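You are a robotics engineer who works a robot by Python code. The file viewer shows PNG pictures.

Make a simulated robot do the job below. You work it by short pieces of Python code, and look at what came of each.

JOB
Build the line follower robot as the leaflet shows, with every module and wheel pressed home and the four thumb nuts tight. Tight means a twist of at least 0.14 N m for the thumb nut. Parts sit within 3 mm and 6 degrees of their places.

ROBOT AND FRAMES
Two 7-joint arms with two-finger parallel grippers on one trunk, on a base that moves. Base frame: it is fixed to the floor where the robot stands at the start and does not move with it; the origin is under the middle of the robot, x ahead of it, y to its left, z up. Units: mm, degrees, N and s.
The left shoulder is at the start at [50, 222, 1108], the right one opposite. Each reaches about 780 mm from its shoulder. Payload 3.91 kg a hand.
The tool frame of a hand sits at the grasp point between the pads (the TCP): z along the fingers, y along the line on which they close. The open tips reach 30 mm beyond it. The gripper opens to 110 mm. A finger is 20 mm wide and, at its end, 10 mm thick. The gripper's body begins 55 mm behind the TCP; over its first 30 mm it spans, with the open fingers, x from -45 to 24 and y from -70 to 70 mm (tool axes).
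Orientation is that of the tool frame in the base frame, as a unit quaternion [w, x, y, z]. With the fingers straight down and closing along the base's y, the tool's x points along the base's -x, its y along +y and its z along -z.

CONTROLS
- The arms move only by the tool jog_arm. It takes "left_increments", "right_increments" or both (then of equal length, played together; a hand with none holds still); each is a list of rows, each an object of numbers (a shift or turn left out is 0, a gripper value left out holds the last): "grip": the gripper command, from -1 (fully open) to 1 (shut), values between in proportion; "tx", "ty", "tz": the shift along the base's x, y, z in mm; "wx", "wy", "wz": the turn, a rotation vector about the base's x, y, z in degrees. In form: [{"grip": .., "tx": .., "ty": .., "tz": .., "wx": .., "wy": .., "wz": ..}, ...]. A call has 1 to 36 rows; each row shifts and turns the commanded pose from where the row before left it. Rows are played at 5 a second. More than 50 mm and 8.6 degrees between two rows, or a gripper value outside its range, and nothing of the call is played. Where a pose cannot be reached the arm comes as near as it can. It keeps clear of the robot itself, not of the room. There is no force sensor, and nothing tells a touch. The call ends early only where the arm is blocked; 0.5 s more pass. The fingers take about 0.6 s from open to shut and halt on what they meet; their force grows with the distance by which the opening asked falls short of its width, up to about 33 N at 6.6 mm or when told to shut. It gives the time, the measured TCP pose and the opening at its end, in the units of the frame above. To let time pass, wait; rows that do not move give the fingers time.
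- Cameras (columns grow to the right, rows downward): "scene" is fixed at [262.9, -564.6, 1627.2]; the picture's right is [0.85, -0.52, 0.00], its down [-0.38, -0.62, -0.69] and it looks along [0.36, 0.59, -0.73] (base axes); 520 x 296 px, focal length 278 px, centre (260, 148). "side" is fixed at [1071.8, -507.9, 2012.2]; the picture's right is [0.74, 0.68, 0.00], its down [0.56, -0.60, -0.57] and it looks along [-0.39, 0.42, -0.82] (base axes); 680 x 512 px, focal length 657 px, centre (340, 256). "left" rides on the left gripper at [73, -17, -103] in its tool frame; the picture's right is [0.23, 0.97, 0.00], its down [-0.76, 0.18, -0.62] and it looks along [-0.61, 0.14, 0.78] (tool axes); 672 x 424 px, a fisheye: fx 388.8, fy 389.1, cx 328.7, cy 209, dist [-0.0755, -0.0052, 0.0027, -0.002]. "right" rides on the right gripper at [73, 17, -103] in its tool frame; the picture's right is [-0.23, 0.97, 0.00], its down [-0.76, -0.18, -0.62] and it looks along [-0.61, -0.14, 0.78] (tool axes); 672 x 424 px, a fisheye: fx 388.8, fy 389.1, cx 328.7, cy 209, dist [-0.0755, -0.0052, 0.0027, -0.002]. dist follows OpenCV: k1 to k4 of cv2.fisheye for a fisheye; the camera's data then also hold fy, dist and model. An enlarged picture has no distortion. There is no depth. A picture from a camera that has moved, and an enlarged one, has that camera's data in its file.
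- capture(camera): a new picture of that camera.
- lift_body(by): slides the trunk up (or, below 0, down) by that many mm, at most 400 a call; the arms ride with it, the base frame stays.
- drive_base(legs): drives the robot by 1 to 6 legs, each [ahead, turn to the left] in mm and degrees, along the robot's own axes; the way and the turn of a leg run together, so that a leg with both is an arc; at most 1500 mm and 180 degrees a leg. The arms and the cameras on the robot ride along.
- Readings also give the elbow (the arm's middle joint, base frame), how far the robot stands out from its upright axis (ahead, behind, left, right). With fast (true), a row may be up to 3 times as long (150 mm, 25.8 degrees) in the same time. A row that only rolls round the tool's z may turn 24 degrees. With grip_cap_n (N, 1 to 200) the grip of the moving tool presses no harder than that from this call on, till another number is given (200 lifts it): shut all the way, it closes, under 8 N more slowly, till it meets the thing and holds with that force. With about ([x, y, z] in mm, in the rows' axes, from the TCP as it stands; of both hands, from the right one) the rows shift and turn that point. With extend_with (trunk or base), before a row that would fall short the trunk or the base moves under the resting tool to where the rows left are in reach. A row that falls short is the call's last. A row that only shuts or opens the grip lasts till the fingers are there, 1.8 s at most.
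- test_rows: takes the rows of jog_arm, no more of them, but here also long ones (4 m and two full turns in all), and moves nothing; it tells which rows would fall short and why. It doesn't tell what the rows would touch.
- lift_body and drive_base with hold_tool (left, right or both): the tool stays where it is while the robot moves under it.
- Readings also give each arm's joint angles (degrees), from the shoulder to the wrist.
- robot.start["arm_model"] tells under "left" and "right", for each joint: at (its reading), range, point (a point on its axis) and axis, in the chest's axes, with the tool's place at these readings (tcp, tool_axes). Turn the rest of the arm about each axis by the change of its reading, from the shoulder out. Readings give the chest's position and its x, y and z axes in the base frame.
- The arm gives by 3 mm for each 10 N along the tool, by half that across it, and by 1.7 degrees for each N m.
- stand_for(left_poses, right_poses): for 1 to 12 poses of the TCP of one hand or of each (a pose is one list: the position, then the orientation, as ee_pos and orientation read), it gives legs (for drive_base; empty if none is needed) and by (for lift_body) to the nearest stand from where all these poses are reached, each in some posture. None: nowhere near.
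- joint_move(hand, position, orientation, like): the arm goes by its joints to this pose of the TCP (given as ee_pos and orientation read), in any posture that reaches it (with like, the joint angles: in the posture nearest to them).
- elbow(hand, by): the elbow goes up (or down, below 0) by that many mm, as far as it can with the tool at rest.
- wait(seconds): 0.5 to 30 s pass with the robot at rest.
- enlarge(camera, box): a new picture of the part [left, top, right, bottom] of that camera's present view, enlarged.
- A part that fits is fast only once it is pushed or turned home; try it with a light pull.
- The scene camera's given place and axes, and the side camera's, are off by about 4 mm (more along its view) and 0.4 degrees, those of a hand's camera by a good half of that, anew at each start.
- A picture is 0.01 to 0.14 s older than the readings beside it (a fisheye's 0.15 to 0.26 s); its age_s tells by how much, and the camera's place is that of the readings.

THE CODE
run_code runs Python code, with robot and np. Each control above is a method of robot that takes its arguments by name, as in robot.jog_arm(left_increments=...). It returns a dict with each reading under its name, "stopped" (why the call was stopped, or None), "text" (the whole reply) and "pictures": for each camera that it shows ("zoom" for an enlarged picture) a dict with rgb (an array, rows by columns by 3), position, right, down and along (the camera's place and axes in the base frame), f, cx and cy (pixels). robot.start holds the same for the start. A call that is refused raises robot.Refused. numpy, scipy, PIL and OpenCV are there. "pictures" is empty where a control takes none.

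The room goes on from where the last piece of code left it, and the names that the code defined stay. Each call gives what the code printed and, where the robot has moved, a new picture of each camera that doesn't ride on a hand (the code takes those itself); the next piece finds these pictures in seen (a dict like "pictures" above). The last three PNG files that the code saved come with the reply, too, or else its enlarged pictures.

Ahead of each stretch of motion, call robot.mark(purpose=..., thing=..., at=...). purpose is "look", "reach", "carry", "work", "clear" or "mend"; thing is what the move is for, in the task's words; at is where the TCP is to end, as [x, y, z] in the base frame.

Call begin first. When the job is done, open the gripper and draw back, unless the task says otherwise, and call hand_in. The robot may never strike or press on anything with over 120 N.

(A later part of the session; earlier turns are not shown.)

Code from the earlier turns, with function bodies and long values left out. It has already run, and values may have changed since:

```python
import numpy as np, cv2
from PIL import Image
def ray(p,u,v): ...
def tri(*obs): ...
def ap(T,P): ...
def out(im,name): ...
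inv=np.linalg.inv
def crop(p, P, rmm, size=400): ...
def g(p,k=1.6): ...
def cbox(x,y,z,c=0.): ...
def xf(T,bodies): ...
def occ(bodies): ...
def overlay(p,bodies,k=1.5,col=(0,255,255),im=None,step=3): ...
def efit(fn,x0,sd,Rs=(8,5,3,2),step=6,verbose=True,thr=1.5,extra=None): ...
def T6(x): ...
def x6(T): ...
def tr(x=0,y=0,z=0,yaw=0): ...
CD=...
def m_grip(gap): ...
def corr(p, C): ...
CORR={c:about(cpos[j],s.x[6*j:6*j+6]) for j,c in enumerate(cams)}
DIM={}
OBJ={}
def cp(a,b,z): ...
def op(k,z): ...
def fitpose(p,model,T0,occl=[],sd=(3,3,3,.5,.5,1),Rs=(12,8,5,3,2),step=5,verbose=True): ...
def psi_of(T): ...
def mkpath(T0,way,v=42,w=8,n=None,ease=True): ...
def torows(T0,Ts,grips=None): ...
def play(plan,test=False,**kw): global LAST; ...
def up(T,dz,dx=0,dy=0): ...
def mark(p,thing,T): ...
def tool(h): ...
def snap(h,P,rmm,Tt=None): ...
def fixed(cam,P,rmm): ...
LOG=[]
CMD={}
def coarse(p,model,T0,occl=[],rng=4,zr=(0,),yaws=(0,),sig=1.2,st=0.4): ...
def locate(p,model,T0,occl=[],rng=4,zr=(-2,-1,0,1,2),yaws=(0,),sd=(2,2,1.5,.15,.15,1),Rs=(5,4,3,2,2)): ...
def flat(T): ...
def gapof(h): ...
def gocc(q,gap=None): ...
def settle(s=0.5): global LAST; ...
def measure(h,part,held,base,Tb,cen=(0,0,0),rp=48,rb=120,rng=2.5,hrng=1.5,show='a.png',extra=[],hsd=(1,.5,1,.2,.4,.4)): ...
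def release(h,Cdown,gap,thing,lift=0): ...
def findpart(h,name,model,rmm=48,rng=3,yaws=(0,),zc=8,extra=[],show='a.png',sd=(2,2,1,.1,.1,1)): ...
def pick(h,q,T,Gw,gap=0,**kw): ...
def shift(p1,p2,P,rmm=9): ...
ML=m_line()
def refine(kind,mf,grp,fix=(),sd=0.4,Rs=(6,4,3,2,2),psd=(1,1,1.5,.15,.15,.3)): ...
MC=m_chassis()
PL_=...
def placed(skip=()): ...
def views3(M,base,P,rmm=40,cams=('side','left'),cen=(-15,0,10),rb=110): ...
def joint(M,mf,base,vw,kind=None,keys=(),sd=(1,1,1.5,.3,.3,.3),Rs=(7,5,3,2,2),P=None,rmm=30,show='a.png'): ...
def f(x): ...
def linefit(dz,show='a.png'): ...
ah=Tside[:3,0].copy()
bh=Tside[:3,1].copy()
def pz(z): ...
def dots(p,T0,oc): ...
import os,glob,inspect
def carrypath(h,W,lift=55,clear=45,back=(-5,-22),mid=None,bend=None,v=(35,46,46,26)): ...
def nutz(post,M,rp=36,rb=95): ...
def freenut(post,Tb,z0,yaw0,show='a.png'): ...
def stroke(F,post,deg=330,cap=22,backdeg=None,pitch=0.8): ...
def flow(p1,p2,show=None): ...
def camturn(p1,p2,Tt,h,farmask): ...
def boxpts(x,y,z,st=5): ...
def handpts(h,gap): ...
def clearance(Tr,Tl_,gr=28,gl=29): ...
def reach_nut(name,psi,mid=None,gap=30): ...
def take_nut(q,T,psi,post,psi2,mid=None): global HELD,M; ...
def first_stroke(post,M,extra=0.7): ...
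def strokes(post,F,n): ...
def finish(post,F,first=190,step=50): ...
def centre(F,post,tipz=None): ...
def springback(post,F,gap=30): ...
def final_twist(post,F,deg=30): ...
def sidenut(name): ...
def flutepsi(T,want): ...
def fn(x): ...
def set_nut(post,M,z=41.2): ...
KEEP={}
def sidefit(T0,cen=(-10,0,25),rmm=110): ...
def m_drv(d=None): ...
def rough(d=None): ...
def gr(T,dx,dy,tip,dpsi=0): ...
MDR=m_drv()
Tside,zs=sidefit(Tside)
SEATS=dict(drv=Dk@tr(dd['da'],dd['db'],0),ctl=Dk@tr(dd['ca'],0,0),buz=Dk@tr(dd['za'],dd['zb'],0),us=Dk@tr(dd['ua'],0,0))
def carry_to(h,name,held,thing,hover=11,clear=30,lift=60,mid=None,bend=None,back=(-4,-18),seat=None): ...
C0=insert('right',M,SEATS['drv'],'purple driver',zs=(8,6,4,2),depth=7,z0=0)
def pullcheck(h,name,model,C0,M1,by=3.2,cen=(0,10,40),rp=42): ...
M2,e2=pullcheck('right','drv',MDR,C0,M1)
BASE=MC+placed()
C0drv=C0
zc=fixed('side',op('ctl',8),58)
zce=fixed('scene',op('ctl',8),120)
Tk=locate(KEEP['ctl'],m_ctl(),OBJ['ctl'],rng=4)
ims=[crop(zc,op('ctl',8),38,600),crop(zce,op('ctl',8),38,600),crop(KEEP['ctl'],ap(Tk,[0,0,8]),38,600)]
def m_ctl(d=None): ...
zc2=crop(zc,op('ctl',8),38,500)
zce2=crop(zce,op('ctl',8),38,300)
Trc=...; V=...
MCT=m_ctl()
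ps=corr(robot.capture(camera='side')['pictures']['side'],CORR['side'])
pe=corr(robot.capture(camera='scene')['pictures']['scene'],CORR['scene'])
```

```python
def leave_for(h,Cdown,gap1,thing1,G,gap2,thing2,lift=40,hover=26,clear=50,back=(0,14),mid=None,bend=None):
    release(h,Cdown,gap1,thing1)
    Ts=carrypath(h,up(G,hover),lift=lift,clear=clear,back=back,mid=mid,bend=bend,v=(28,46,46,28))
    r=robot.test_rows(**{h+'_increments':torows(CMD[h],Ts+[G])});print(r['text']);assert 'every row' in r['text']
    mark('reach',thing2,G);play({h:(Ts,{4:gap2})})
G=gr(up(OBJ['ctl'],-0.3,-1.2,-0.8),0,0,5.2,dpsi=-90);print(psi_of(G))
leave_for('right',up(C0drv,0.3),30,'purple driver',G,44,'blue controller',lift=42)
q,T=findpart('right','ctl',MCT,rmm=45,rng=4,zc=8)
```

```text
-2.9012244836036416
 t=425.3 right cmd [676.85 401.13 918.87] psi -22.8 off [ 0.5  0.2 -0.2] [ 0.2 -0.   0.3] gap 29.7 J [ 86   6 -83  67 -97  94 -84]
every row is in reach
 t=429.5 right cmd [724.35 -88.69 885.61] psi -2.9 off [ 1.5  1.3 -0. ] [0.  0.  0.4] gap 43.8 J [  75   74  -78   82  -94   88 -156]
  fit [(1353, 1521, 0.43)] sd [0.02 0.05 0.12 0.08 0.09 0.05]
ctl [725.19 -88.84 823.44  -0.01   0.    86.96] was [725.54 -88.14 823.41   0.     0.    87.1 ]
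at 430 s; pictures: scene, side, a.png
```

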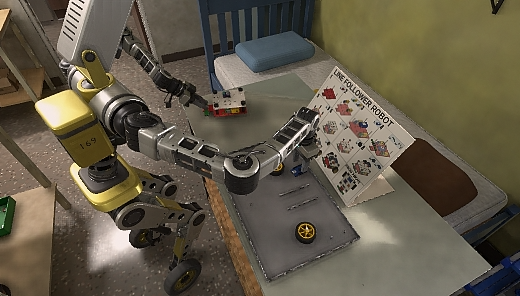

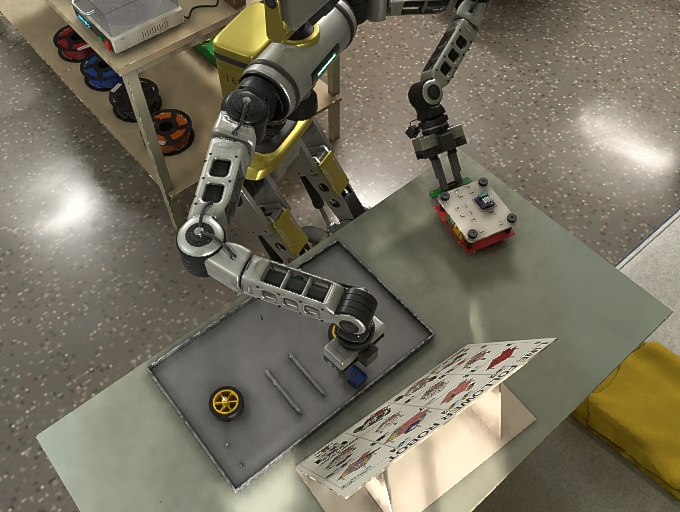

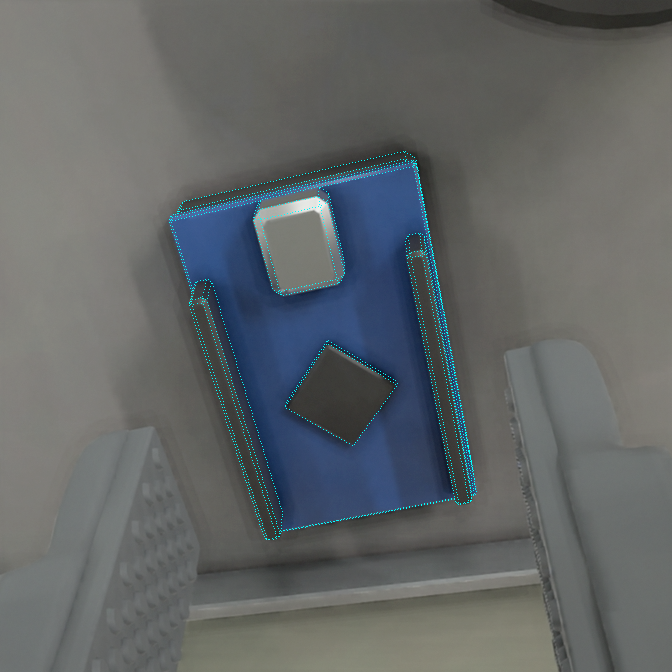

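```python
Trc,V=refine('ctl',m_ctl,[([zc2],Trc[0],[]),([zce2],Trc[1],[]),([q],T,gocc(q))],fix=('L','w','c0','hc','uc'),psd=(.3,.3,.5,.1,.1,.3),sd=0.4,Rs=(6,4,3,2,2));T=Trc[2];MCT=m_ctl();print(x6(T))
Tside,zs=sidefit(Tside);TC=up(flat(Tside),-0.5,-0.8,-0.8)
Gw=gr(flat(T),0,0,5.1,dpsi=-90);HELD=pick('right',q,T,Gw);assert 30<gapof('right')<35
carry_to('right','ctl',HELD,'blue controller',hover=12,clear=28,lift=62)
M=measure('right',MCT,HELD,BASE,TC,cen=(20,0,40),rp=45,rb=100,hrng=1.5);print('in seat',x6(inv(M['Tb']@SEATS['ctl'])@M['Tp']))
```

```text
{'L': 26, 'w': 17, 'z0': 6.01, 'z1': 7.78, 'c0': 1.3, 'hx': 15.0, 'ht': 1.29, 'hl': 19.84, 'hy': -2.96, 'hh': 14.85, 'hc': 0.5, 'uy0': 13.97, 'uy1': 25.87, 'uw': 4.95, 'uh': 13.32, 'uc': 1, 'cy': -4.03, 'cs': 6.02, 'chh': 8.77}
[725.15 -88.84 823.31  -0.01   0.03  86.97]
  fit [(2143, 2277, 0.33)] sd [0.13 0.13 0.19 0.08 0.06 0.05]
side [682.01 375.85 840.67   0.06  -0.44 -22.37]
 t=431.5 right cmd [723.56 -89.86 859.55] psi -3.4 off [ 0.2 -0.4 -0.6] [ 0.1 -0.   0.5] gap 33.1 J [  72   74  -78   82  -94   84 -156]
heights over the chassis [84. 83. 81. 77. 60. 51.]
every row is in reach
 t=435.6 right cmd [717.53 359.78 927.17] psi -112.4 off [ 1.5  0.5 -0.5] [-0.3  0.1  0.8] gap 33.1 J [ 86  11 -82  63 -97  96  -2]
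  fit [(1095, 1173, 0.37)] sd [0.05 0.07 0.12 0.11 0.18 0.07]
  fit [(1709, 1856, 0.69), (1088, 1234, 0.52)] sd [0.05 0.04 0.06 0.04 0.05 0.03]
base [680.43 374.77 839.57   0.22  -0.14 -22.3 ] part in tool [ -0.56  -0.33  36.07   0.2    0.36 -90.  ] 
part in base [40.41  0.65 50.71 -0.4   0.41  0.64]
in seat [ 1.26  0.95 12.11 -0.4   0.41  0.64]
at 436 s; pictures: scene, side, a.png
```

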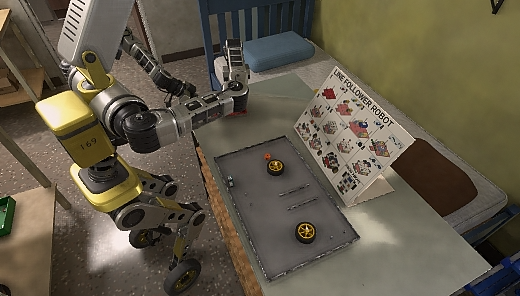

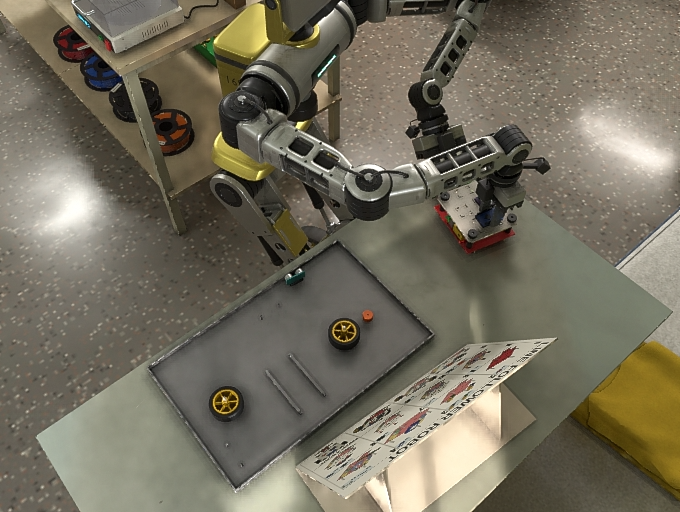

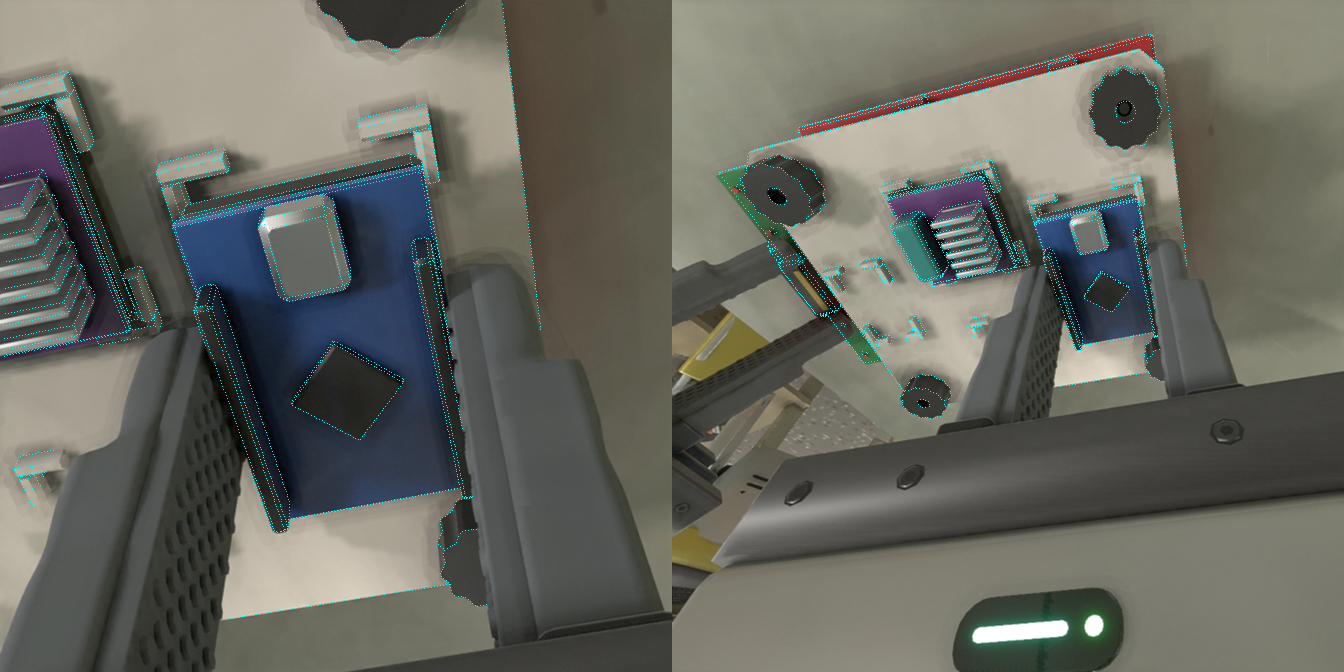

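```python
B0=MC+placed(['drv','line']);oc=gocc(M['q'])+occ(xf(M['Tp'],MCT))
def fn(x):
    B=xf(M['Tb']@T6(x[:6]),B0+xf(PL_['drv'][0]@T6(x[6:]),MDR))+oc;return [(M['q'],B),(M['qw'],B)]
x=efit(fn,np.zeros(12),[1,1,1,.3,.3,.5,.5,.5,.5,.2,.2,.5],Rs=(5,3,2,2));print(x);M['Tb']=M['Tb']@T6(x[:6])
print('driver in seat',x6(inv(SEATS['drv'])@PL_['drv'][0]@T6(x[6:])))
M['part']=MCT;vw=views3(M,BASE,[39,0,52],cams=('side',));joint(M,lambda d:MCT,BASE,vw,sd=(1,1,1.5,.3,.3,.3),P=[39,0,52],rmm=40,show='b.png')
E=x6(inv(M['Tb']@SEATS['ctl'])@M['Tp']);print(E)
```

```text
fit [(962, 1040, 0.41), (1374, 1509, 0.49)] sd [0.06 0.05 0.07 0.05 0.07 0.03 0.1  0.11 0.24 0.14 0.18 0.14]
[ 0.09  0.03  0.01  0.02 -0.08  0.01  0.19 -0.28  0.86 -0.05 -0.1   0.33]
driver in seat [ 0.11 -0.28  0.96 -0.05 -0.1   0.03]
  fit [(1832, 1950, 0.42), (872, 901, 0.42)] sd [0.03 0.03 0.04 0.08 0.12 0.05]
change [-0.01  0.09  0.16  0.12  0.06 -0.05] part in base [40.38  0.72 50.8  -0.29  0.55  0.58] in tool [-0.47 -0.34 35.91]
[ 1.23  1.02 12.2  -0.29  0.55  0.58]
at 436 s; pictures: b.png
```

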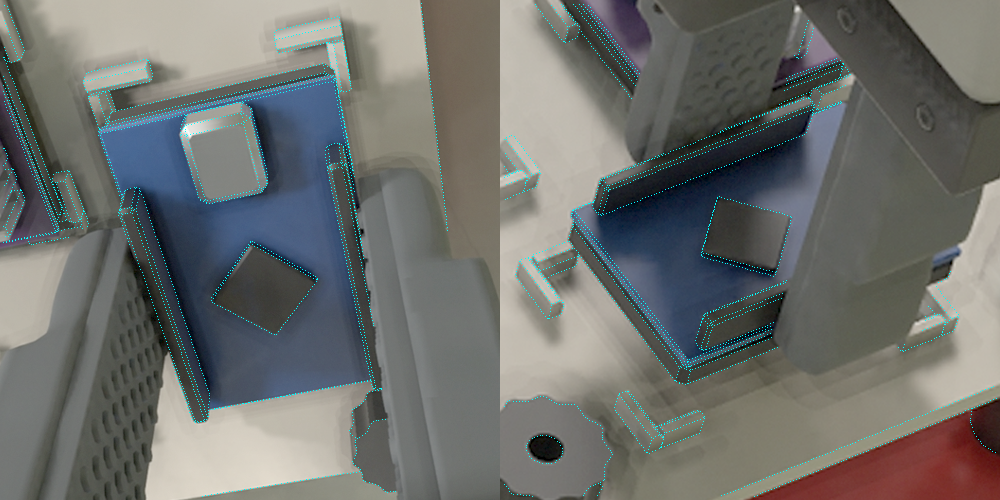

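```python
def seatfit(name,model,views,sd=(.5,.5,1,.3,.3,.5),rmm=28,show='b.png',skip=()):
    """views: (picture, chassis pose as that camera sees it, occluders); fits the part against the deck"""
    B0=MC+placed([name,'line']+list(skip));n=len(views);R_=PL_[name][0]
    def fn(x):
        B=B0+xf(R_@T6(x[:6]),model);return [(p,xf(T_@T6(x[6+6*i:12+6*i]),B)+oc) for i,(p,T_,oc) in enumerate(views)]
    x=efit(fn,np.zeros(6+6*n),list(sd)+[1,1,.5,.2,.2,.3]*n,Rs=(6,4,3,2,2),step=3,verbose=False);V=fn(x);R_=R_@T6(x[:6])
    print(name,'in seat',x6(inv(SEATS[name])@R_) if name in SEATS else x6(R_),'sd',np.round(efit.sd[:3],2))
    if show: out(np.hstack([overlay(crop(p,ap(T_@R_,[0,0,6]),rmm,560),B,k=1.6) for (p,B),(_,T_,_) in zip(V,views)]),show)
    return R_
zq=snap('right',ap(M['Tb']@SEATS['drv'],[0,0,8]),45,M['Tt']);zs3=fixed('side',ap(Tside@SEATS['drv'],[0,0,8]),58)
ogs=xf(Tside@inv(M['Tb'])@M['Tt'],m_grip(gapof('right')))+occ(xf(Tside@inv(M['Tb'])@M['Tp'],MCT))
Rd=seatfit('drv',MDR,[(zq,M['Tb'],gocc(zq)+occ(xf(M['Tp'],MCT))),(zs,Tside,[])])
zl3=snap('left',cp(-9,24,45),25);out(g(zl3,1.5),'a.png')
```

```text
drv in seat [ 0.13 -0.2   1.08 -0.3  -0.08  0.22] sd [0.05 0.04 0.07]
at 436 s; pictures: b.png, a.png
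```

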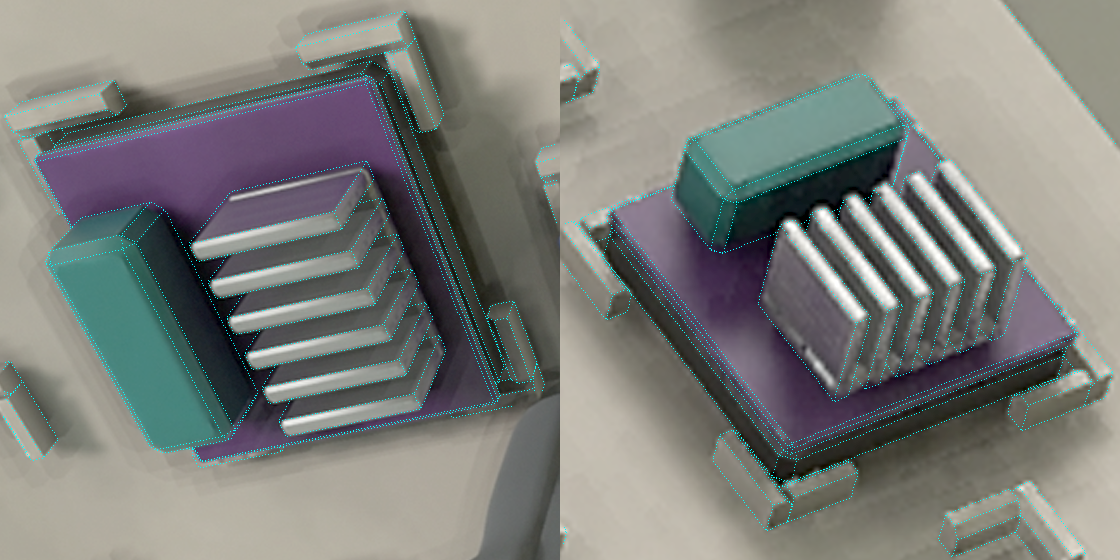

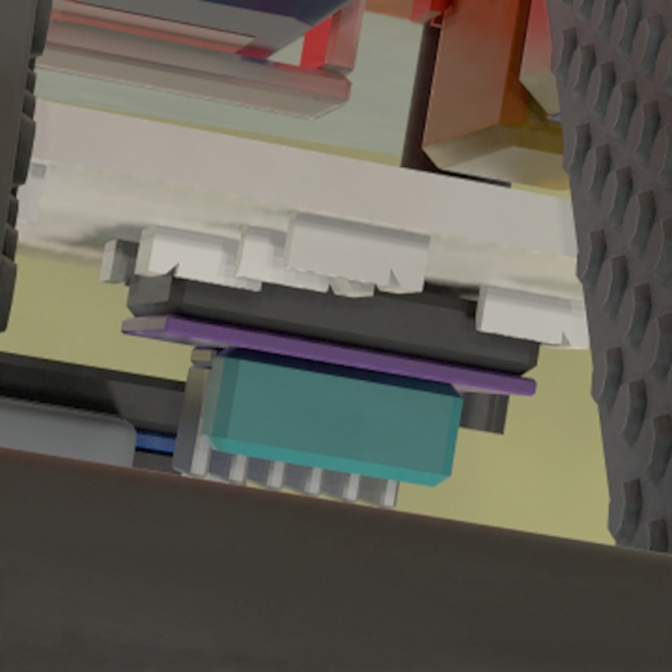

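```python
fs=sorted(glob.glob('**/*_zoom.png',recursive=True),key=os.path.getmtime);print(len(fs),fs[-22:])
zlw=snap('left',cp(-40,10,30),60);ogl=gocc(zlw)+occ(xf(M['Tp'],MCT))+gocc(M['q'])
B0=MC+placed(['drv']);Tl_=coarse(zlw,B0,TC,ogl,4,(-3,-2,-1,0,1,2,3));x=efit(lambda x:[(p,xf(Tl_@T6(x),B0)+ogl+occ(xf(Tl_@Rd,MDR))) for p in(zlw,zl3)],np.zeros(6),(2,2,2,.4,.4,.6),Rs=(8,5,3,2,2));Tl_=Tl_@T6(x);print(x6(Tl_))
Rd2=seatfit('drv',MDR,[(zl3,Tl_,ogl),(zq,M['Tb'],gocc(zq)+occ(xf(M['Tp'],MCT))),(zs,Tside,[])])
```

```text
390 ['pics/198_zoom.png', 'pics/327_zoom.png', 'pics/454_zoom.png', 'pics/617_zoom.png', 'pics/085_zoom.png', 'pics/019_zoom.png', 'pics/560_zoom.png', 'pics/759_zoom.png', 'pics/026_zoom.png', 'pics/387_zoom.png', 'pics/146_zoom.png', 'pics/015_zoom.png', 'pics/473_zoom.png', 'pics/730_zoom.png', 'pics/394_zoom.png', 'pics/545_zoom.png', 'pics/797_zoom.png', 'pics/086_zoom.png', 'pics/294_zoom.png', 'pics/149_zoom.png', 'pics/031_zoom.png', 'pics/123_zoom.png']
  fit [(1390, 1767, 0.6), (1102, 1259, 0.68)] sd [0.07 0.03 0.02 0.02 0.01 0.02]
[679.54 375.06 840.92   0.15   0.22 -22.37]
drv in seat [-0.07 -0.34  0.45 -0.01 -0.28  0.32] sd [0.04 0.02 0.03]
at 436 s; pictures: b.png
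```

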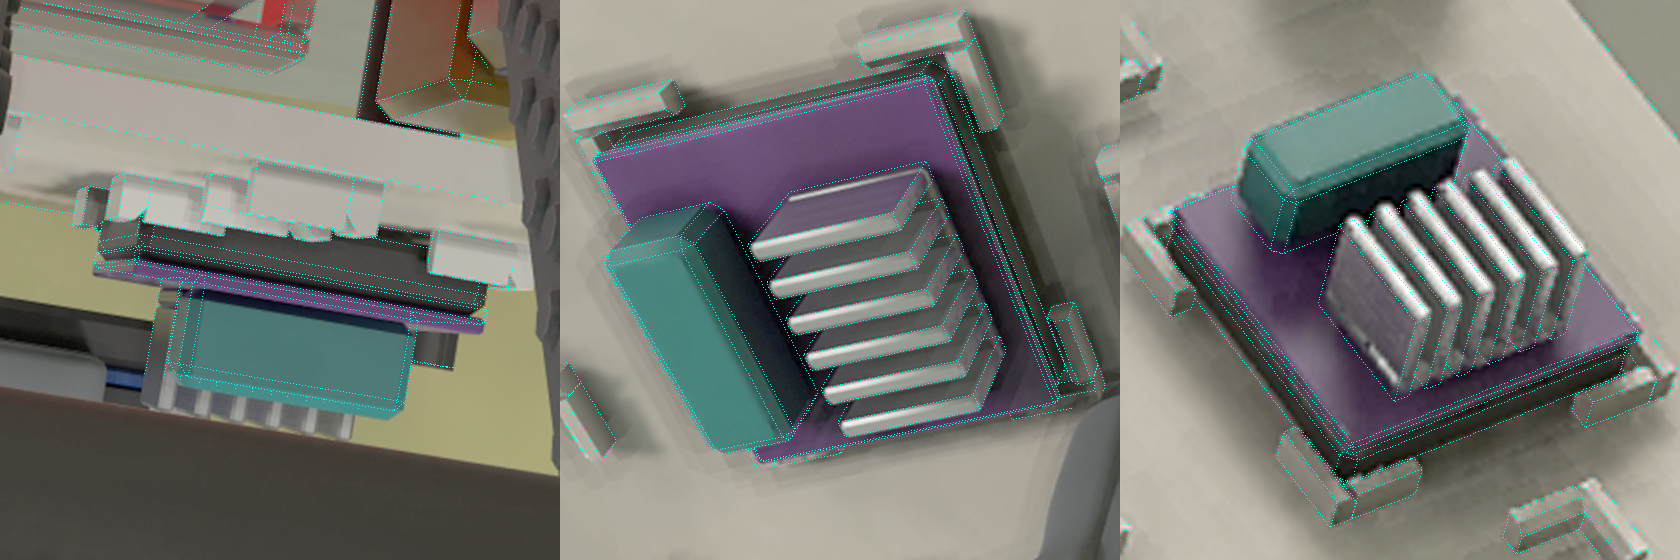

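```python
fs=sorted(glob.glob('**/*.png',recursive=True));print(len(fs));print([f for f in fs if 'pics' in f][-30:]);print([f for f in fs if 'pics' not in f][-40:])
im=Image.open([f for f in fs if 'zoom' in f][-1]);print(im.info)
print(os.listdir('.')[:50],os.listdir('..'))
```

```text
797
['pics/935_right.png', 'pics/936_zoom.png', 'pics/937_zoom.png', 'pics/938_left.png', 'pics/939_zoom.png', 'pics/940_zoom.png', 'pics/941_scene.png', 'pics/941_side.png', 'pics/942_zoom.png', 'pics/943_zoom.png', 'pics/944_side.png', 'pics/945_scene.png', 'pics/950_right.png', 'pics/951_zoom.png', 'pics/952_scene.png', 'pics/952_side.png', 'pics/953_left.png', 'pics/954_zoom.png', 'pics/959_right.png', 'pics/960_zoom.png', 'pics/961_zoom.png', 'pics/962_scene.png', 'pics/962_side.png', 'pics/963_zoom.png', 'pics/964_zoom.png', 'pics/965_zoom.png', 'pics/966_zoom.png', 'pics/967_left.png', 'pics/968_zoom.png', 'pics/969_zoom.png']
['a.png', 'b.png', 'c.png', 'chm.png', 'chs.png', 'l1.png', 'l2.png', 'l3.png', 'l4.png', 'leaf.png', 'leafm.png', 'left.png', 'right.png', 'traym.png', 'trays.png']
{}
['l1.png', 'leafm.png', 'now.json', '.link', 'lib9.py', 'lib3.py', 'leaf.png', 'l2.png', '.new', 'a.png', 'l3.png', 'chm.png', 'lib4.py', '.mark', 'lib8.py', 'traym.png', 'c.png', 'chs.png', 'trays.png', '.shown', 'lib10.py', 'lib6.py', 'lib.py', 'lib2.py', 'printed.txt', 'l4.png', 'lib5.py', 'left.png', 'lib7.py', 'pics', 'b.png', 'right.png'] ['start0']
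at 436 s; pictures: none, as the robot has not moved
```

```python
T0=T6([681.62,375.26,840.64,0.05,-0.48,-22.55]);zp=dict(fixed('side',ap(up(T0,.5),(-10,0,25)),110));zp['rgb']=np.array(Image.open('pics/939_zoom.png').convert('RGB'))
Tp_=T6([682.37,375.78,841.19,0.32,-0.37,-22.45]);relt=inv(M2['Tb'])@M2['Tt'];og_=xf(Tp_@relt,m_grip(20.9))
za_=dict(M2['q'])
print('pull: side only');seatfit('drv',MDR,[(zp,Tp_,og_)],sd=(.15,.15,1,.1,.1,.5),show=None)
print('pull: side + hand');seatfit('drv',MDR,[(zp,Tp_,og_),(M2['q'],M2['Tb'],gocc(M2['q'],20.9))],show='a.png')
print('after: side only');seatfit('drv',MDR,[(zs,Tside,[])],sd=(.15,.15,1,.1,.1,.5),show=None)
out(np.hstack([g(crop(zp,ap(Tp_@SEATS['drv'],[0,0,5]),28,700),1.6),g(crop(zs,ap(Tside@SEATS['drv'],[0,0,5]),28,700),1.6)]),'b.png')
```

```text
pull: side only
drv in seat [-0.06  0.02  0.11 -0.    0.   -0.28] sd [0.12 0.12 0.22]
pull: side + hand
drv in seat [-0.06 -0.04  0.18 -0.25  0.19 -0.38] sd [0.06 0.04 0.08]
after: side only
drv in seat [-0.1   0.    0.97  0.   -0.01 -0.3 ] sd [0.12 0.12 0.2 ]
at 436 s; pictures: a.png, b.png
```

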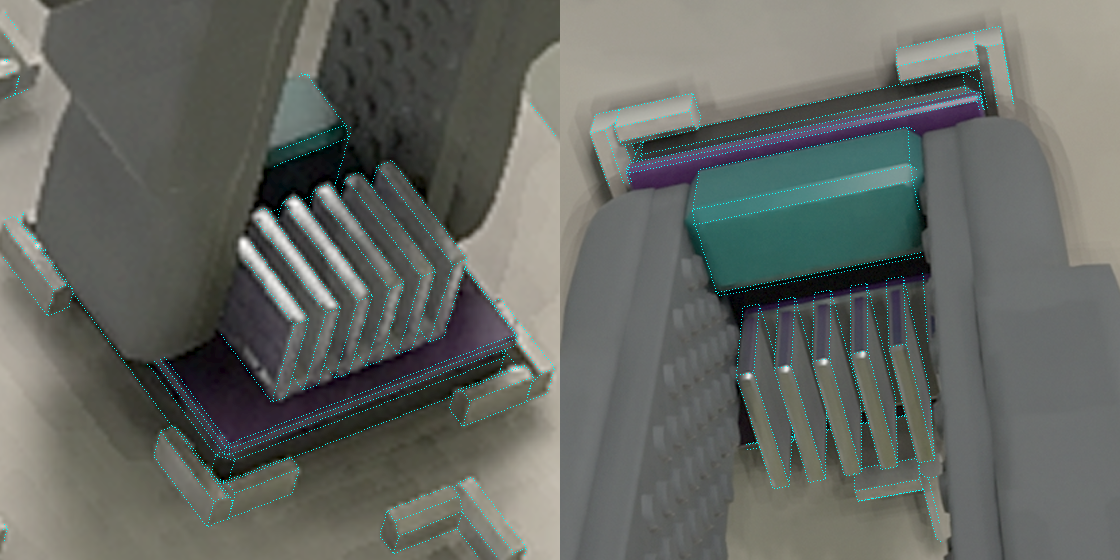

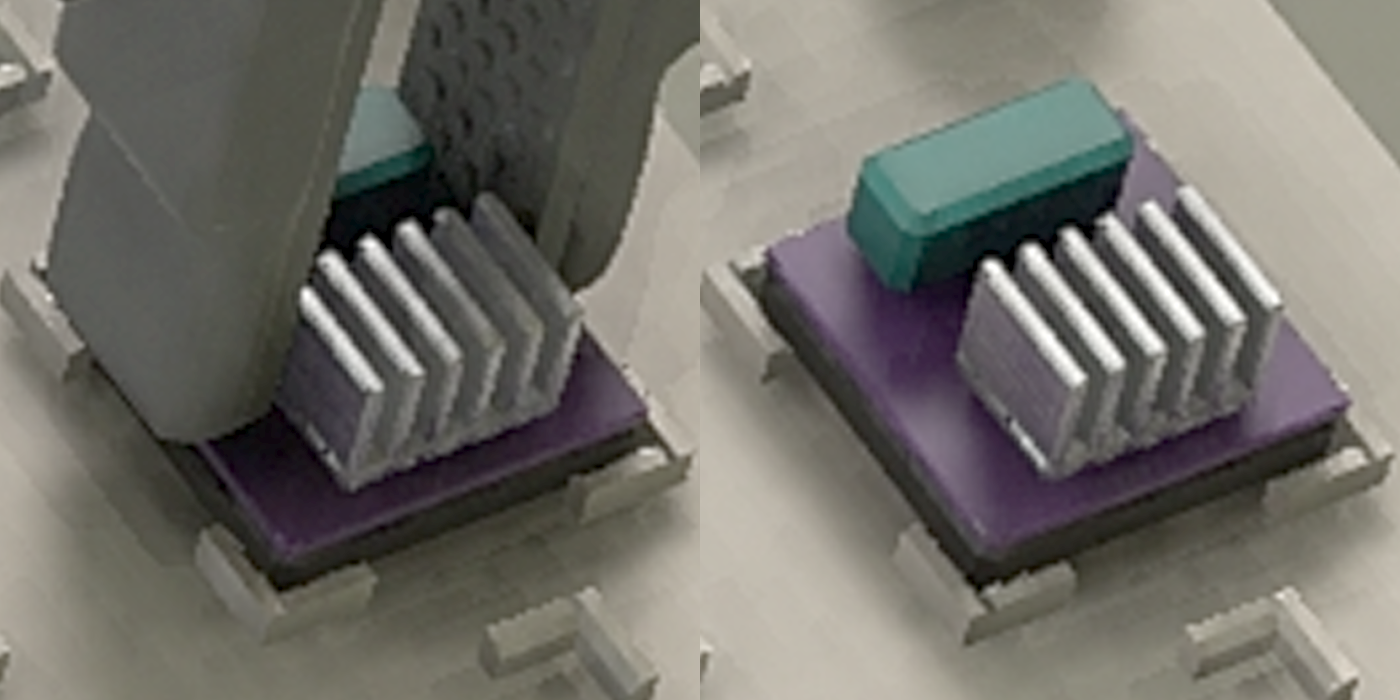

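```python
Cctl=CMD['right'].copy();Mctl=M;HELDC=M['held'].copy();PL_['drv'][0]=Rd
Tl=Tl_.copy();za=snap('left',ap(Tl,[-95,0,5]),70);Tt0=tool('left')
Wr=Cctl.copy();Wr[:3,3]=[690,190,965];Ts=mkpath(CMD['right'],[up(Cctl,26,-2,-8),Wr],v=[25,45]);print(len(Ts));play({'right':(Ts,None)},test=True)
mark('mend','purple driver',Wr)
play({'right':(Ts,None),'left':([pz(0)]*(len(Ts)-2)+[pz(1.5),pz(3)],None)});settle()
zb=snap('left',ap(Tl,[-95,0,5]),70,Tt0)
print('shifts of the chassis in the left camera',[tuple(map(float,shift(za,zb,ap(Tl,P),9))) for P in([-119,15,0],[-72,-55,0],[-72,55,0],[-58,-50,30])])
BASE=MC+placed();Ts_,zs_=sidefit(Tside);print('nose rose',ap(Ts_,[-107,0,0])-ap(Tside,[-107,0,0]));out(np.hstack([g(za,1.4),g(zb,1.4)]),'a.png')
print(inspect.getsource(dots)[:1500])
```

```text
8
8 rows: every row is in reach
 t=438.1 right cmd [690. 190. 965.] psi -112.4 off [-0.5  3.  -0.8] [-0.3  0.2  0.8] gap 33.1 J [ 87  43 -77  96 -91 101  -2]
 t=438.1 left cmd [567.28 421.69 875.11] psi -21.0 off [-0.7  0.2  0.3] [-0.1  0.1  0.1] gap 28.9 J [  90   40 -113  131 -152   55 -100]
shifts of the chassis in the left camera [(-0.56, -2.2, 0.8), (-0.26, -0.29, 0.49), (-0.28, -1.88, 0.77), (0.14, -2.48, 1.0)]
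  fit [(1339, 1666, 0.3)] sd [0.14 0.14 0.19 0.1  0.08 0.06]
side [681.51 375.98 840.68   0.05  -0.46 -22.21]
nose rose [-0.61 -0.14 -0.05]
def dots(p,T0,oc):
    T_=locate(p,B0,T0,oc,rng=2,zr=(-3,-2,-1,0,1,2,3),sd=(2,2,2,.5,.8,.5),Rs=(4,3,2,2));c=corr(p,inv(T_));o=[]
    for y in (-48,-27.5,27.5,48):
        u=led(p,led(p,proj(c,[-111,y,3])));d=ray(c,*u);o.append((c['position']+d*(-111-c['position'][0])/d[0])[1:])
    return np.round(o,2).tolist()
at 439 s; pictures: scene, side, a.png
```

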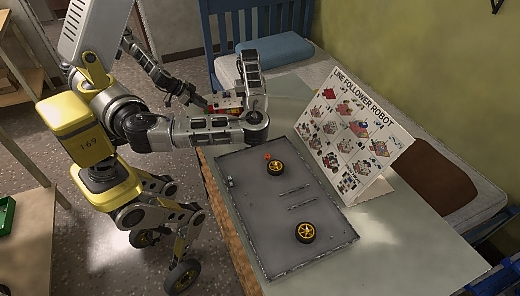

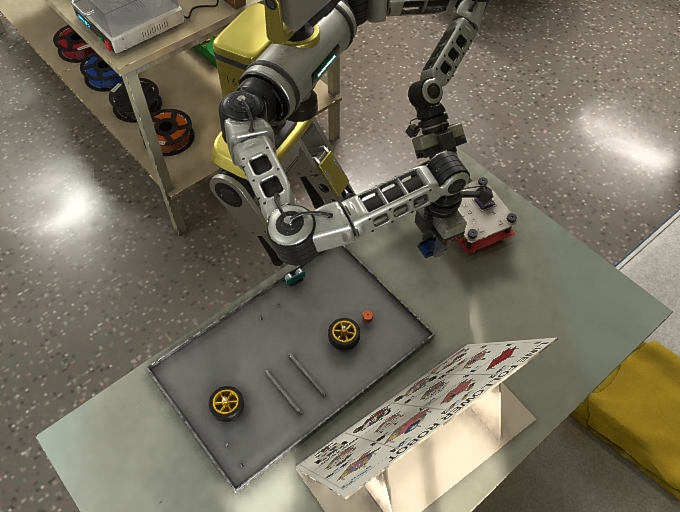

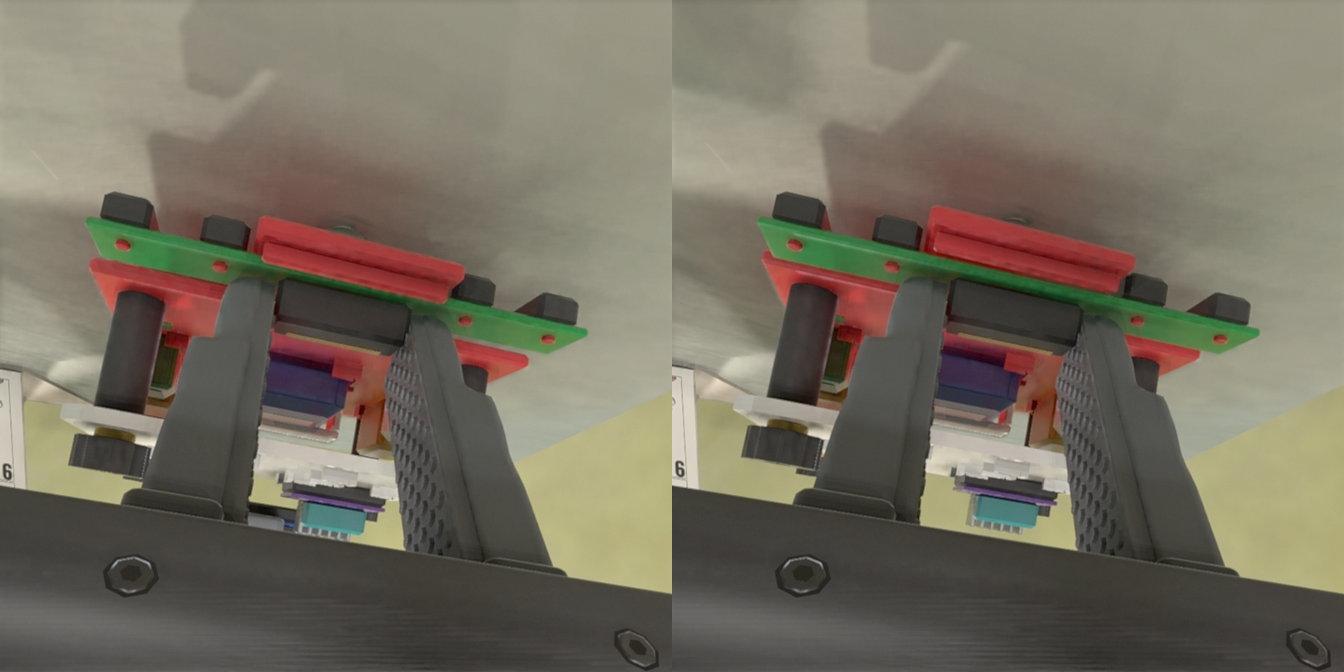

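```python
for c,r in LOG:
    if 183<r['time_s']<202: print(r['time_s'],np.round(c['left'][:3,3],1),r['left_ee_pos'],r['left_finger_gap'])
print(ah,bh,DIM['line'],{k:round(v,1) for k,v in CD.items() if k in('r1','r2','rh2','sw','tb','ta')})
Rl,Tl,Ttl=linefit(3.3)
```

```text
183.8 [ 495.  615. 1100.] [496.0, 614.7, 1099.9] 110.0
188.5 [557.8 425.6 895. ] [557.4, 424.3, 895.5] 46.0
190.6 [567.4 422.1 873.1] [567.7, 421.2, 873.0] 28.9
191.8 [567.4 422.1 876.6] [568.0, 422.4, 877.6] 28.9
193.1 [567.4 422.1 883.1] [567.4, 421.0, 882.7] 28.9
195.2 [569.  421.1 866.1] [568.7, 420.4, 871.0] 28.9
196.7 [567.3 421.7 875.1] [567.5, 421.5, 873.8] 28.9
201.5 [567.3 421.7 872.1] [565.7, 422.3, 873.2] 28.9
[ 0.93 -0.35 -0.  ] [0.35 0.93 0.  ] {'L': 54.9682794445871, 'w': 9.004788655396485, 'z0': 5.854925961579313, 'z1': 7.446892580333563, 'bl': 14.925762182722758, 'bw': 5.998642778019221, 'bh': 17.628070176111816, 'bx': 0.014317962858576885, 'lx': -3.858929628576534} {'ta': 121.9, 'tb': 22.0, 'r1': -117.9, 'r2': -97.0, 'sw': 1.2, 'rh2': 3.4}
  fit [(1336, 2443, 0.61), (2105, 2955, 0.42), (2257, 2627, 0.58)] sd [0.13 0.1  0.06 0.08 0.27 0.14 0.17 0.16 0.26 0.06 0.05 0.04 0.16 0.06 0.05 0.04 0.04 0.05]
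sensor in chassis [-109.4     0.19   -2.13   -0.47   -0.14    0.2 ] side [681.58 376.09 840.61   0.1   -0.48 -22.3 ]
at 439 s; pictures: a.png
```

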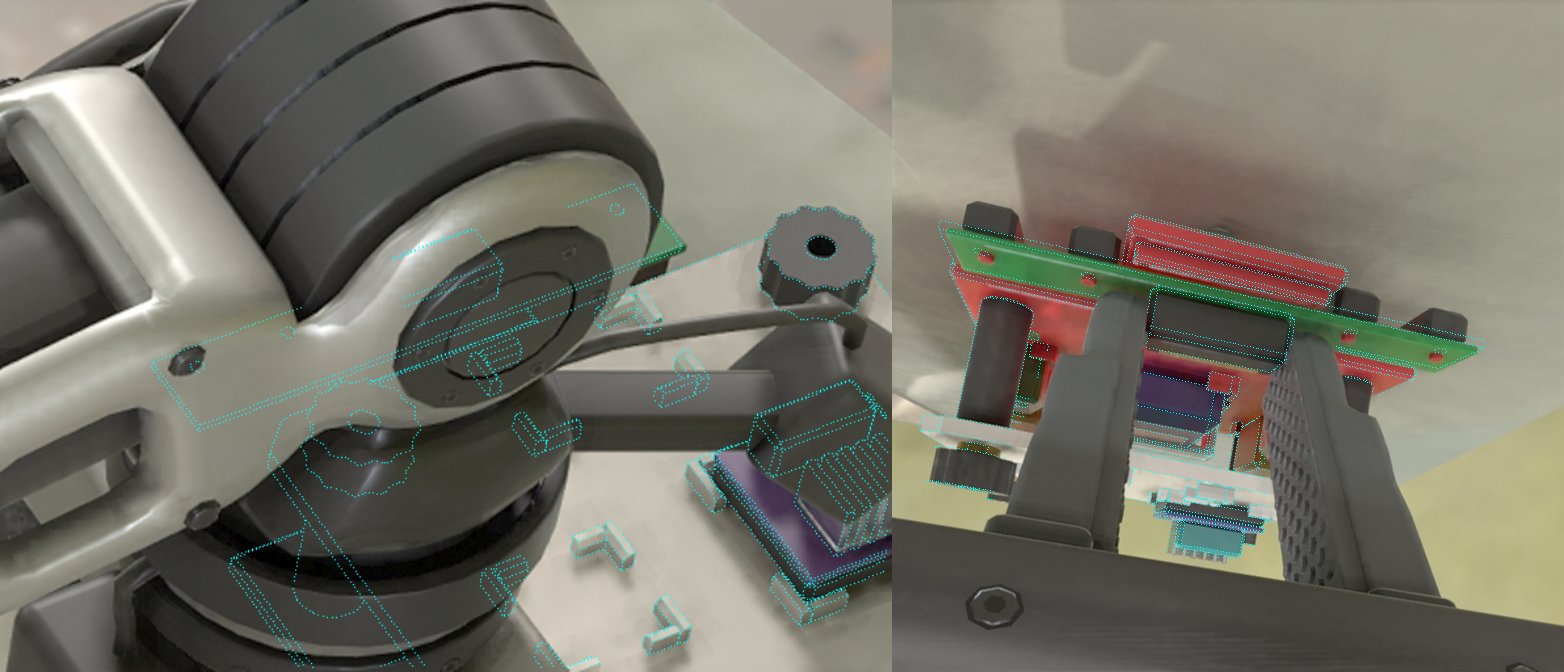

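```python
def leftchassis(T0,extra=[],show=None,skip=('line',),rng=2.5):
    Tt=tool('left');z1=snap('left',ap(T0,[-85,0,10]),70,Tt);z2=snap('left',ap(T0,[-118,0,0]),32,Tt);B0=MC+placed(skip);oc=gocc(z1)+extra
    T=coarse(z1,B0,T0,oc,rng,(-2,-1,0,1,2));x=efit(lambda x:[(p,xf(T@T6(x),B0)+oc) for p in(z1,z2)],np.zeros(6),(2,2,2,.4,.4,.6),Rs=(6,4,3,2,2),step=4);T=T@T6(x)
    if show: out(np.hstack([overlay(p,xf(T,B0)+oc,k=1.5) for p in(z1,z2)]),show)
    return T,Tt,z1,z2
B0=MC+placed(['line']);oc=gocc(za)+occ(xf(Tl_@PL_['line'][0]@tr(0,0,1),ML))
Tref=fitpose(za,B0,Tl_,oc,sd=(2,2,2,.4,.4,.6),Rs=(4,3,2,2));Sref=locate(za,ML,Tref@PL_['line'][0],gocc(za)+occ(xf(Tref,B0)),rng=1,zr=(0,.5,1,1.5),sd=(.3,1,1,.5,.3,.5),Rs=(4,3,2,2))
print('sensor in chassis before the pull',x6(inv(Tref)@Sref),'latched was',x6(PL_['line'][0]));HELDS=inv(Tt0)@Sref;Rs0=inv(Tref)@Sref
mark('mend','line sensor',pz(0));play({'left':([pz(7),pz(11),pz(9),pz(6)],None)});settle()
Tl,Ttl,z1,z2=leftchassis(Tref,extra=occ(xf(tool('left')@HELDS,ML)),show='a.png');print('sensor in chassis',x6(inv(Tl)@Ttl@HELDS))
```

```text
fit [(1362, 1525, 0.54)] sd [0.2  0.08 0.06 0.05 0.06 0.06]
  fit [(406, 418, 0.49)] sd [0.26 0.12 0.1  0.14 0.21 0.36]
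sensor in chassis before the pull [-106.15   -0.6    -4.11   -0.59    0.08    0.26] latched was [-107.15    0.1    -5.85    0.      0.     -0.1 ]
 t=439.8 left cmd [567.28 421.69 878.11] psi -21.0 off [0.9 0.6 0.2] [-0.1  0.1  0.1] gap 28.9 J [  90   41 -113  131 -151   55 -101]
  fit [(1827, 1958, 0.56), (1121, 1347, 0.43)] sd [0.12 0.05 0.04 0.03 0.03 0.03]
sensor in chassis [-106.26    0.72    1.17   -0.45    0.21    0.19]
at 440 s; pictures: scene, side, a.png
```

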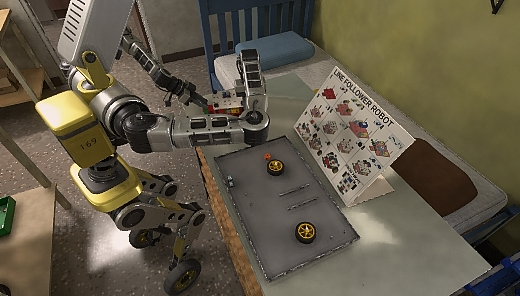

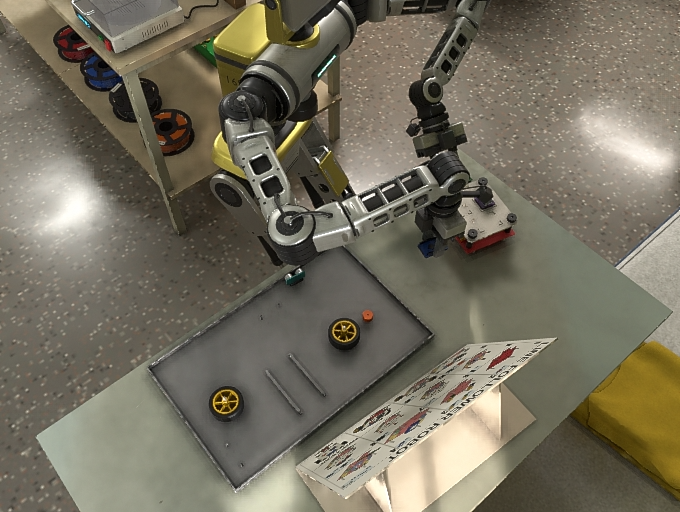

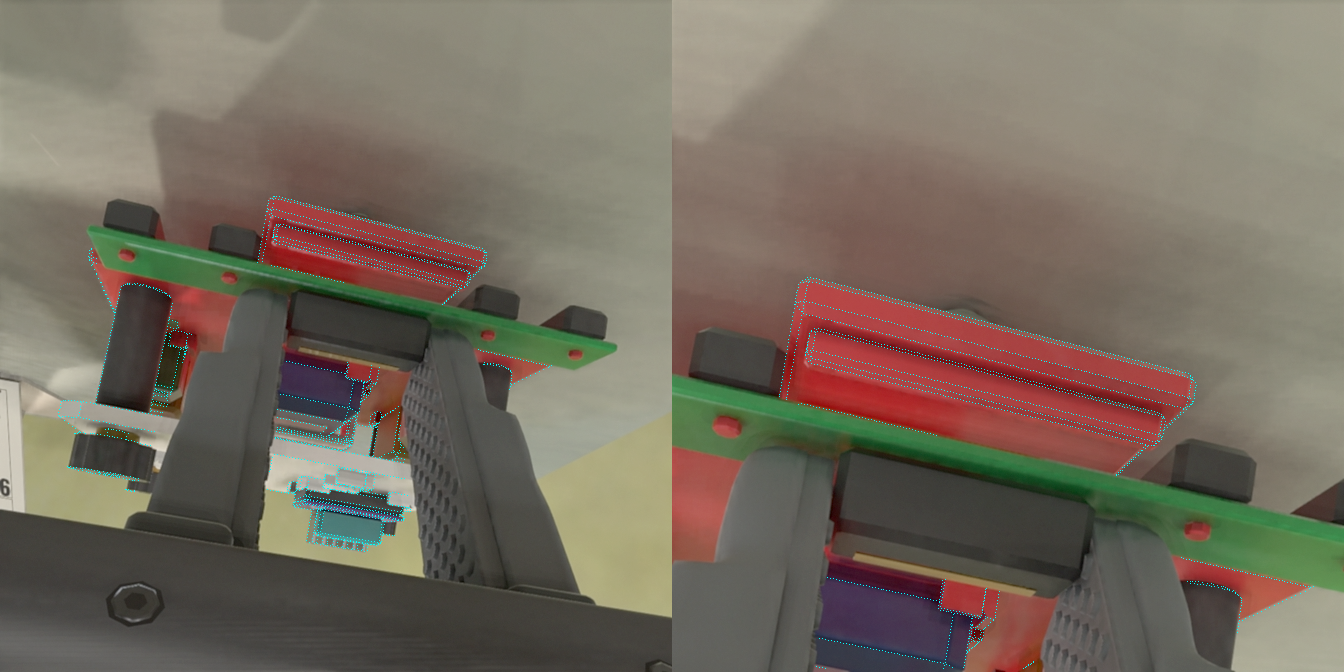

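```python
ah=Tl[:3,0]*[1,1,0];bh=Tl[:3,1]*[1,1,0];C0l=tr(*(-0.7*bh))@up(CMD['left'],-5.28)
def sens(): 
    T,Tt,_,_=leftchassis(Tl,extra=occ(xf(tool('left')@HELDS,ML)),rng=2);return x6(inv(T)@Tt@HELDS)
mark('mend','line sensor',pz(-5));play({'left':([pz(4),pz(2),pz(0.5),pz(-1.5)],None)});settle();e=sens();print(-1.5,e)
for zz in(-3,-4.5,-6):
    if e[2]<-5.15: break
    play({'left':([pz(zz)],None)});settle();e=sens();print(zz,e)
```

```text
t=441.3 left cmd [567.42 420.87 871.33] psi -21.0 off [ 1.2 -0.3  3.5] [-0.3 -0.3 -0.1] gap 28.9 J [  90   40 -113  130 -153   55 -100]
  fit [(1782, 1946, 0.61), (1214, 1442, 0.51)] sd [0.11 0.05 0.04 0.03 0.03 0.03]
-1.5 [-104.95   -0.54   -2.11   -0.45   -0.36    0.03]
 t=442.1 left cmd [567.84 420.7  869.83] psi -21.0 off [ 1.1 -0.1  4.8] [-0.3 -0.4 -0.1] gap 28.9 J [  90   40 -113  130 -153   55 -100]
  fit [(1796, 1964, 0.6), (1132, 1425, 0.47)] sd [0.12 0.05 0.04 0.03 0.03 0.03]
-3 [-104.75   -0.49   -2.15   -0.4    -0.49    0.11]
 t=443.0 left cmd [568.26 420.53 868.33] psi -21.0 off [ 0.7 -0.1  6.2] [-0.4 -0.7 -0.1] gap 28.9 J [  89   40 -113  130 -154   55 -100]
  fit [(1824, 1972, 0.6), (1225, 1460, 0.42)] sd [0.12 0.05 0.04 0.03 0.03 0.03]
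-4.5 [-104.35   -0.65   -2.26   -0.37   -0.78    0.12]
 t=443.9 left cmd [568.67 420.35 866.83] psi -21.0 off [0.5 0.  7.3] [-0.4 -1.  -0.1] gap 28.9 J [  89   40 -113  130 -154   55 -100]
  fit [(1788, 1936, 0.62), (1235, 1530, 0.45)] sd [0.12 0.05 0.03 0.03 0.03 0.03]
-6 [-103.88   -0.75   -2.31   -0.29   -1.09    0.06]
at 444 s; pictures: scene, side, 1003_zoom.png, 1007_zoom.png, 1008_zoom.png
```

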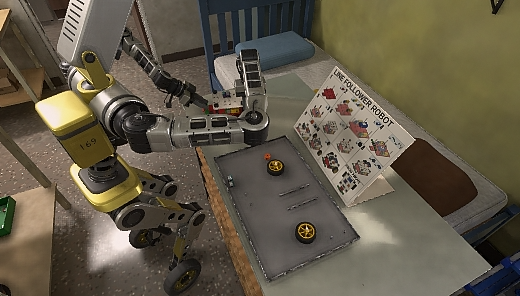

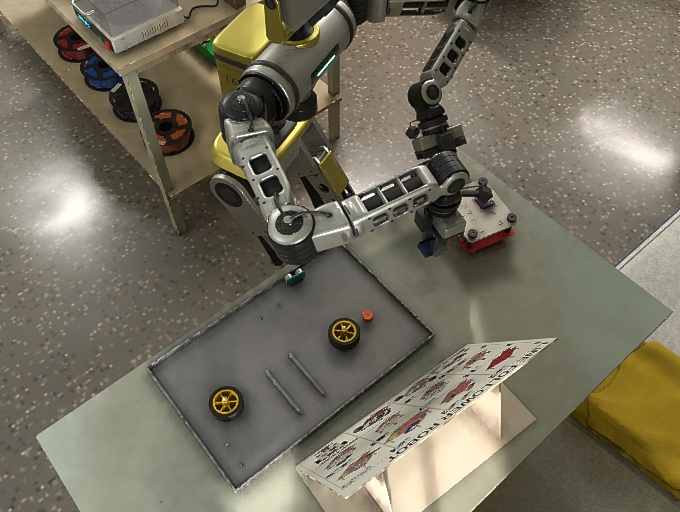

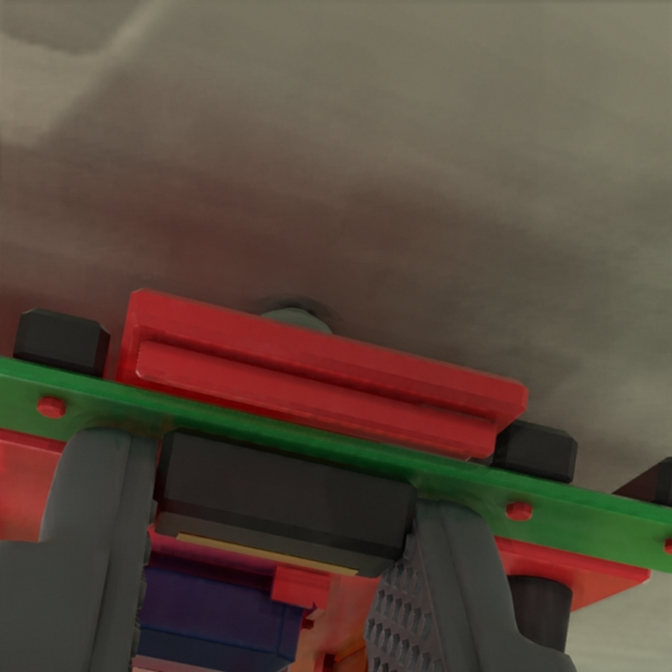

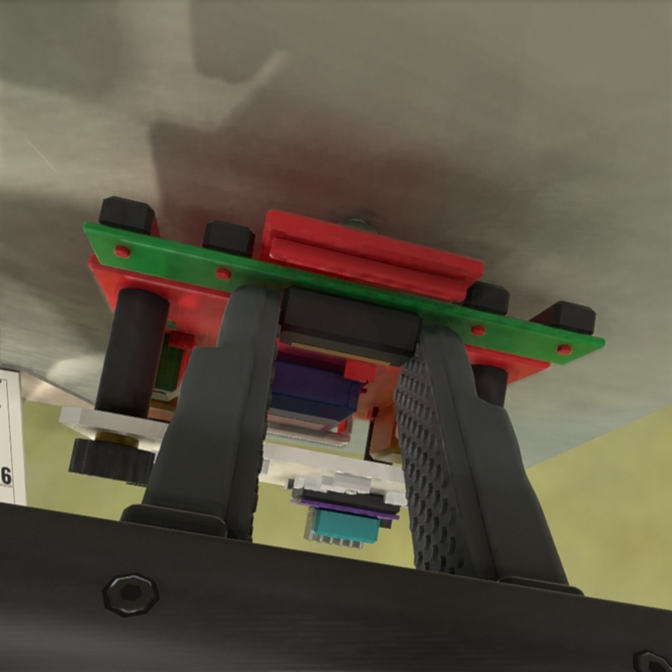

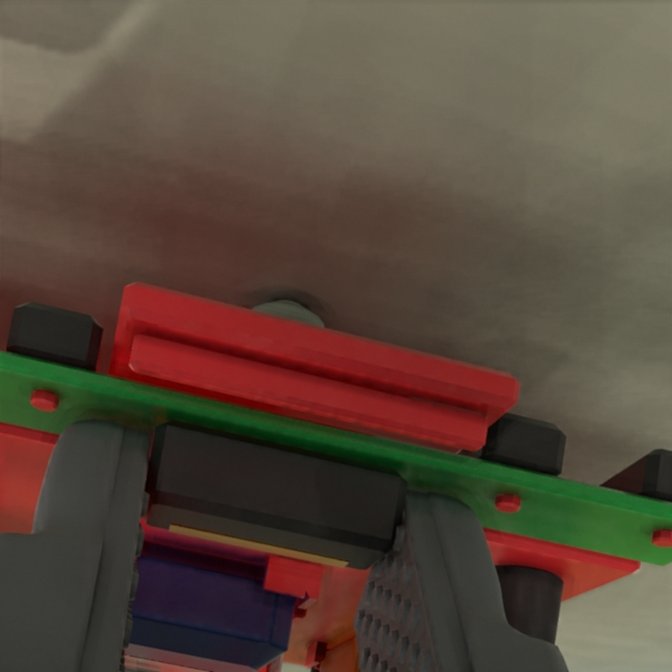

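```python
Cold=C0l.copy();C0l=tr(*(-1.1*ah+0.4*bh))@C0l
mark('mend','line sensor',pz(3.3));play({'left':([up(Cold,-1),up(Cold,3),pz(3.3)],None)});settle();e=sens();print(e)
Ts_,zs_=sidefit(Tside)
```

```text
t=445.4 left cmd [566.15 421.83 876.13] psi -21.0 off [ 1.1 -1.3 -0. ] [-0.2  0.2  0.1] gap 28.9 J [  90   40 -113  131 -152   55 -101]
  fit [(1797, 1967, 0.62), (1148, 1386, 0.49)] sd [0.12 0.05 0.04 0.03 0.03 0.03]
[-106.24   -0.72   -0.62   -0.49    0.09    0.12]
  fit [(1333, 1666, 0.31)] sd [0.15 0.14 0.19 0.1  0.08 0.06]
side [681.52 375.89 840.68   0.05  -0.45 -22.14]
at 446 s; pictures: scene, side, 1013_zoom.png, 1014_zoom.png, 1016_zoom.png
```

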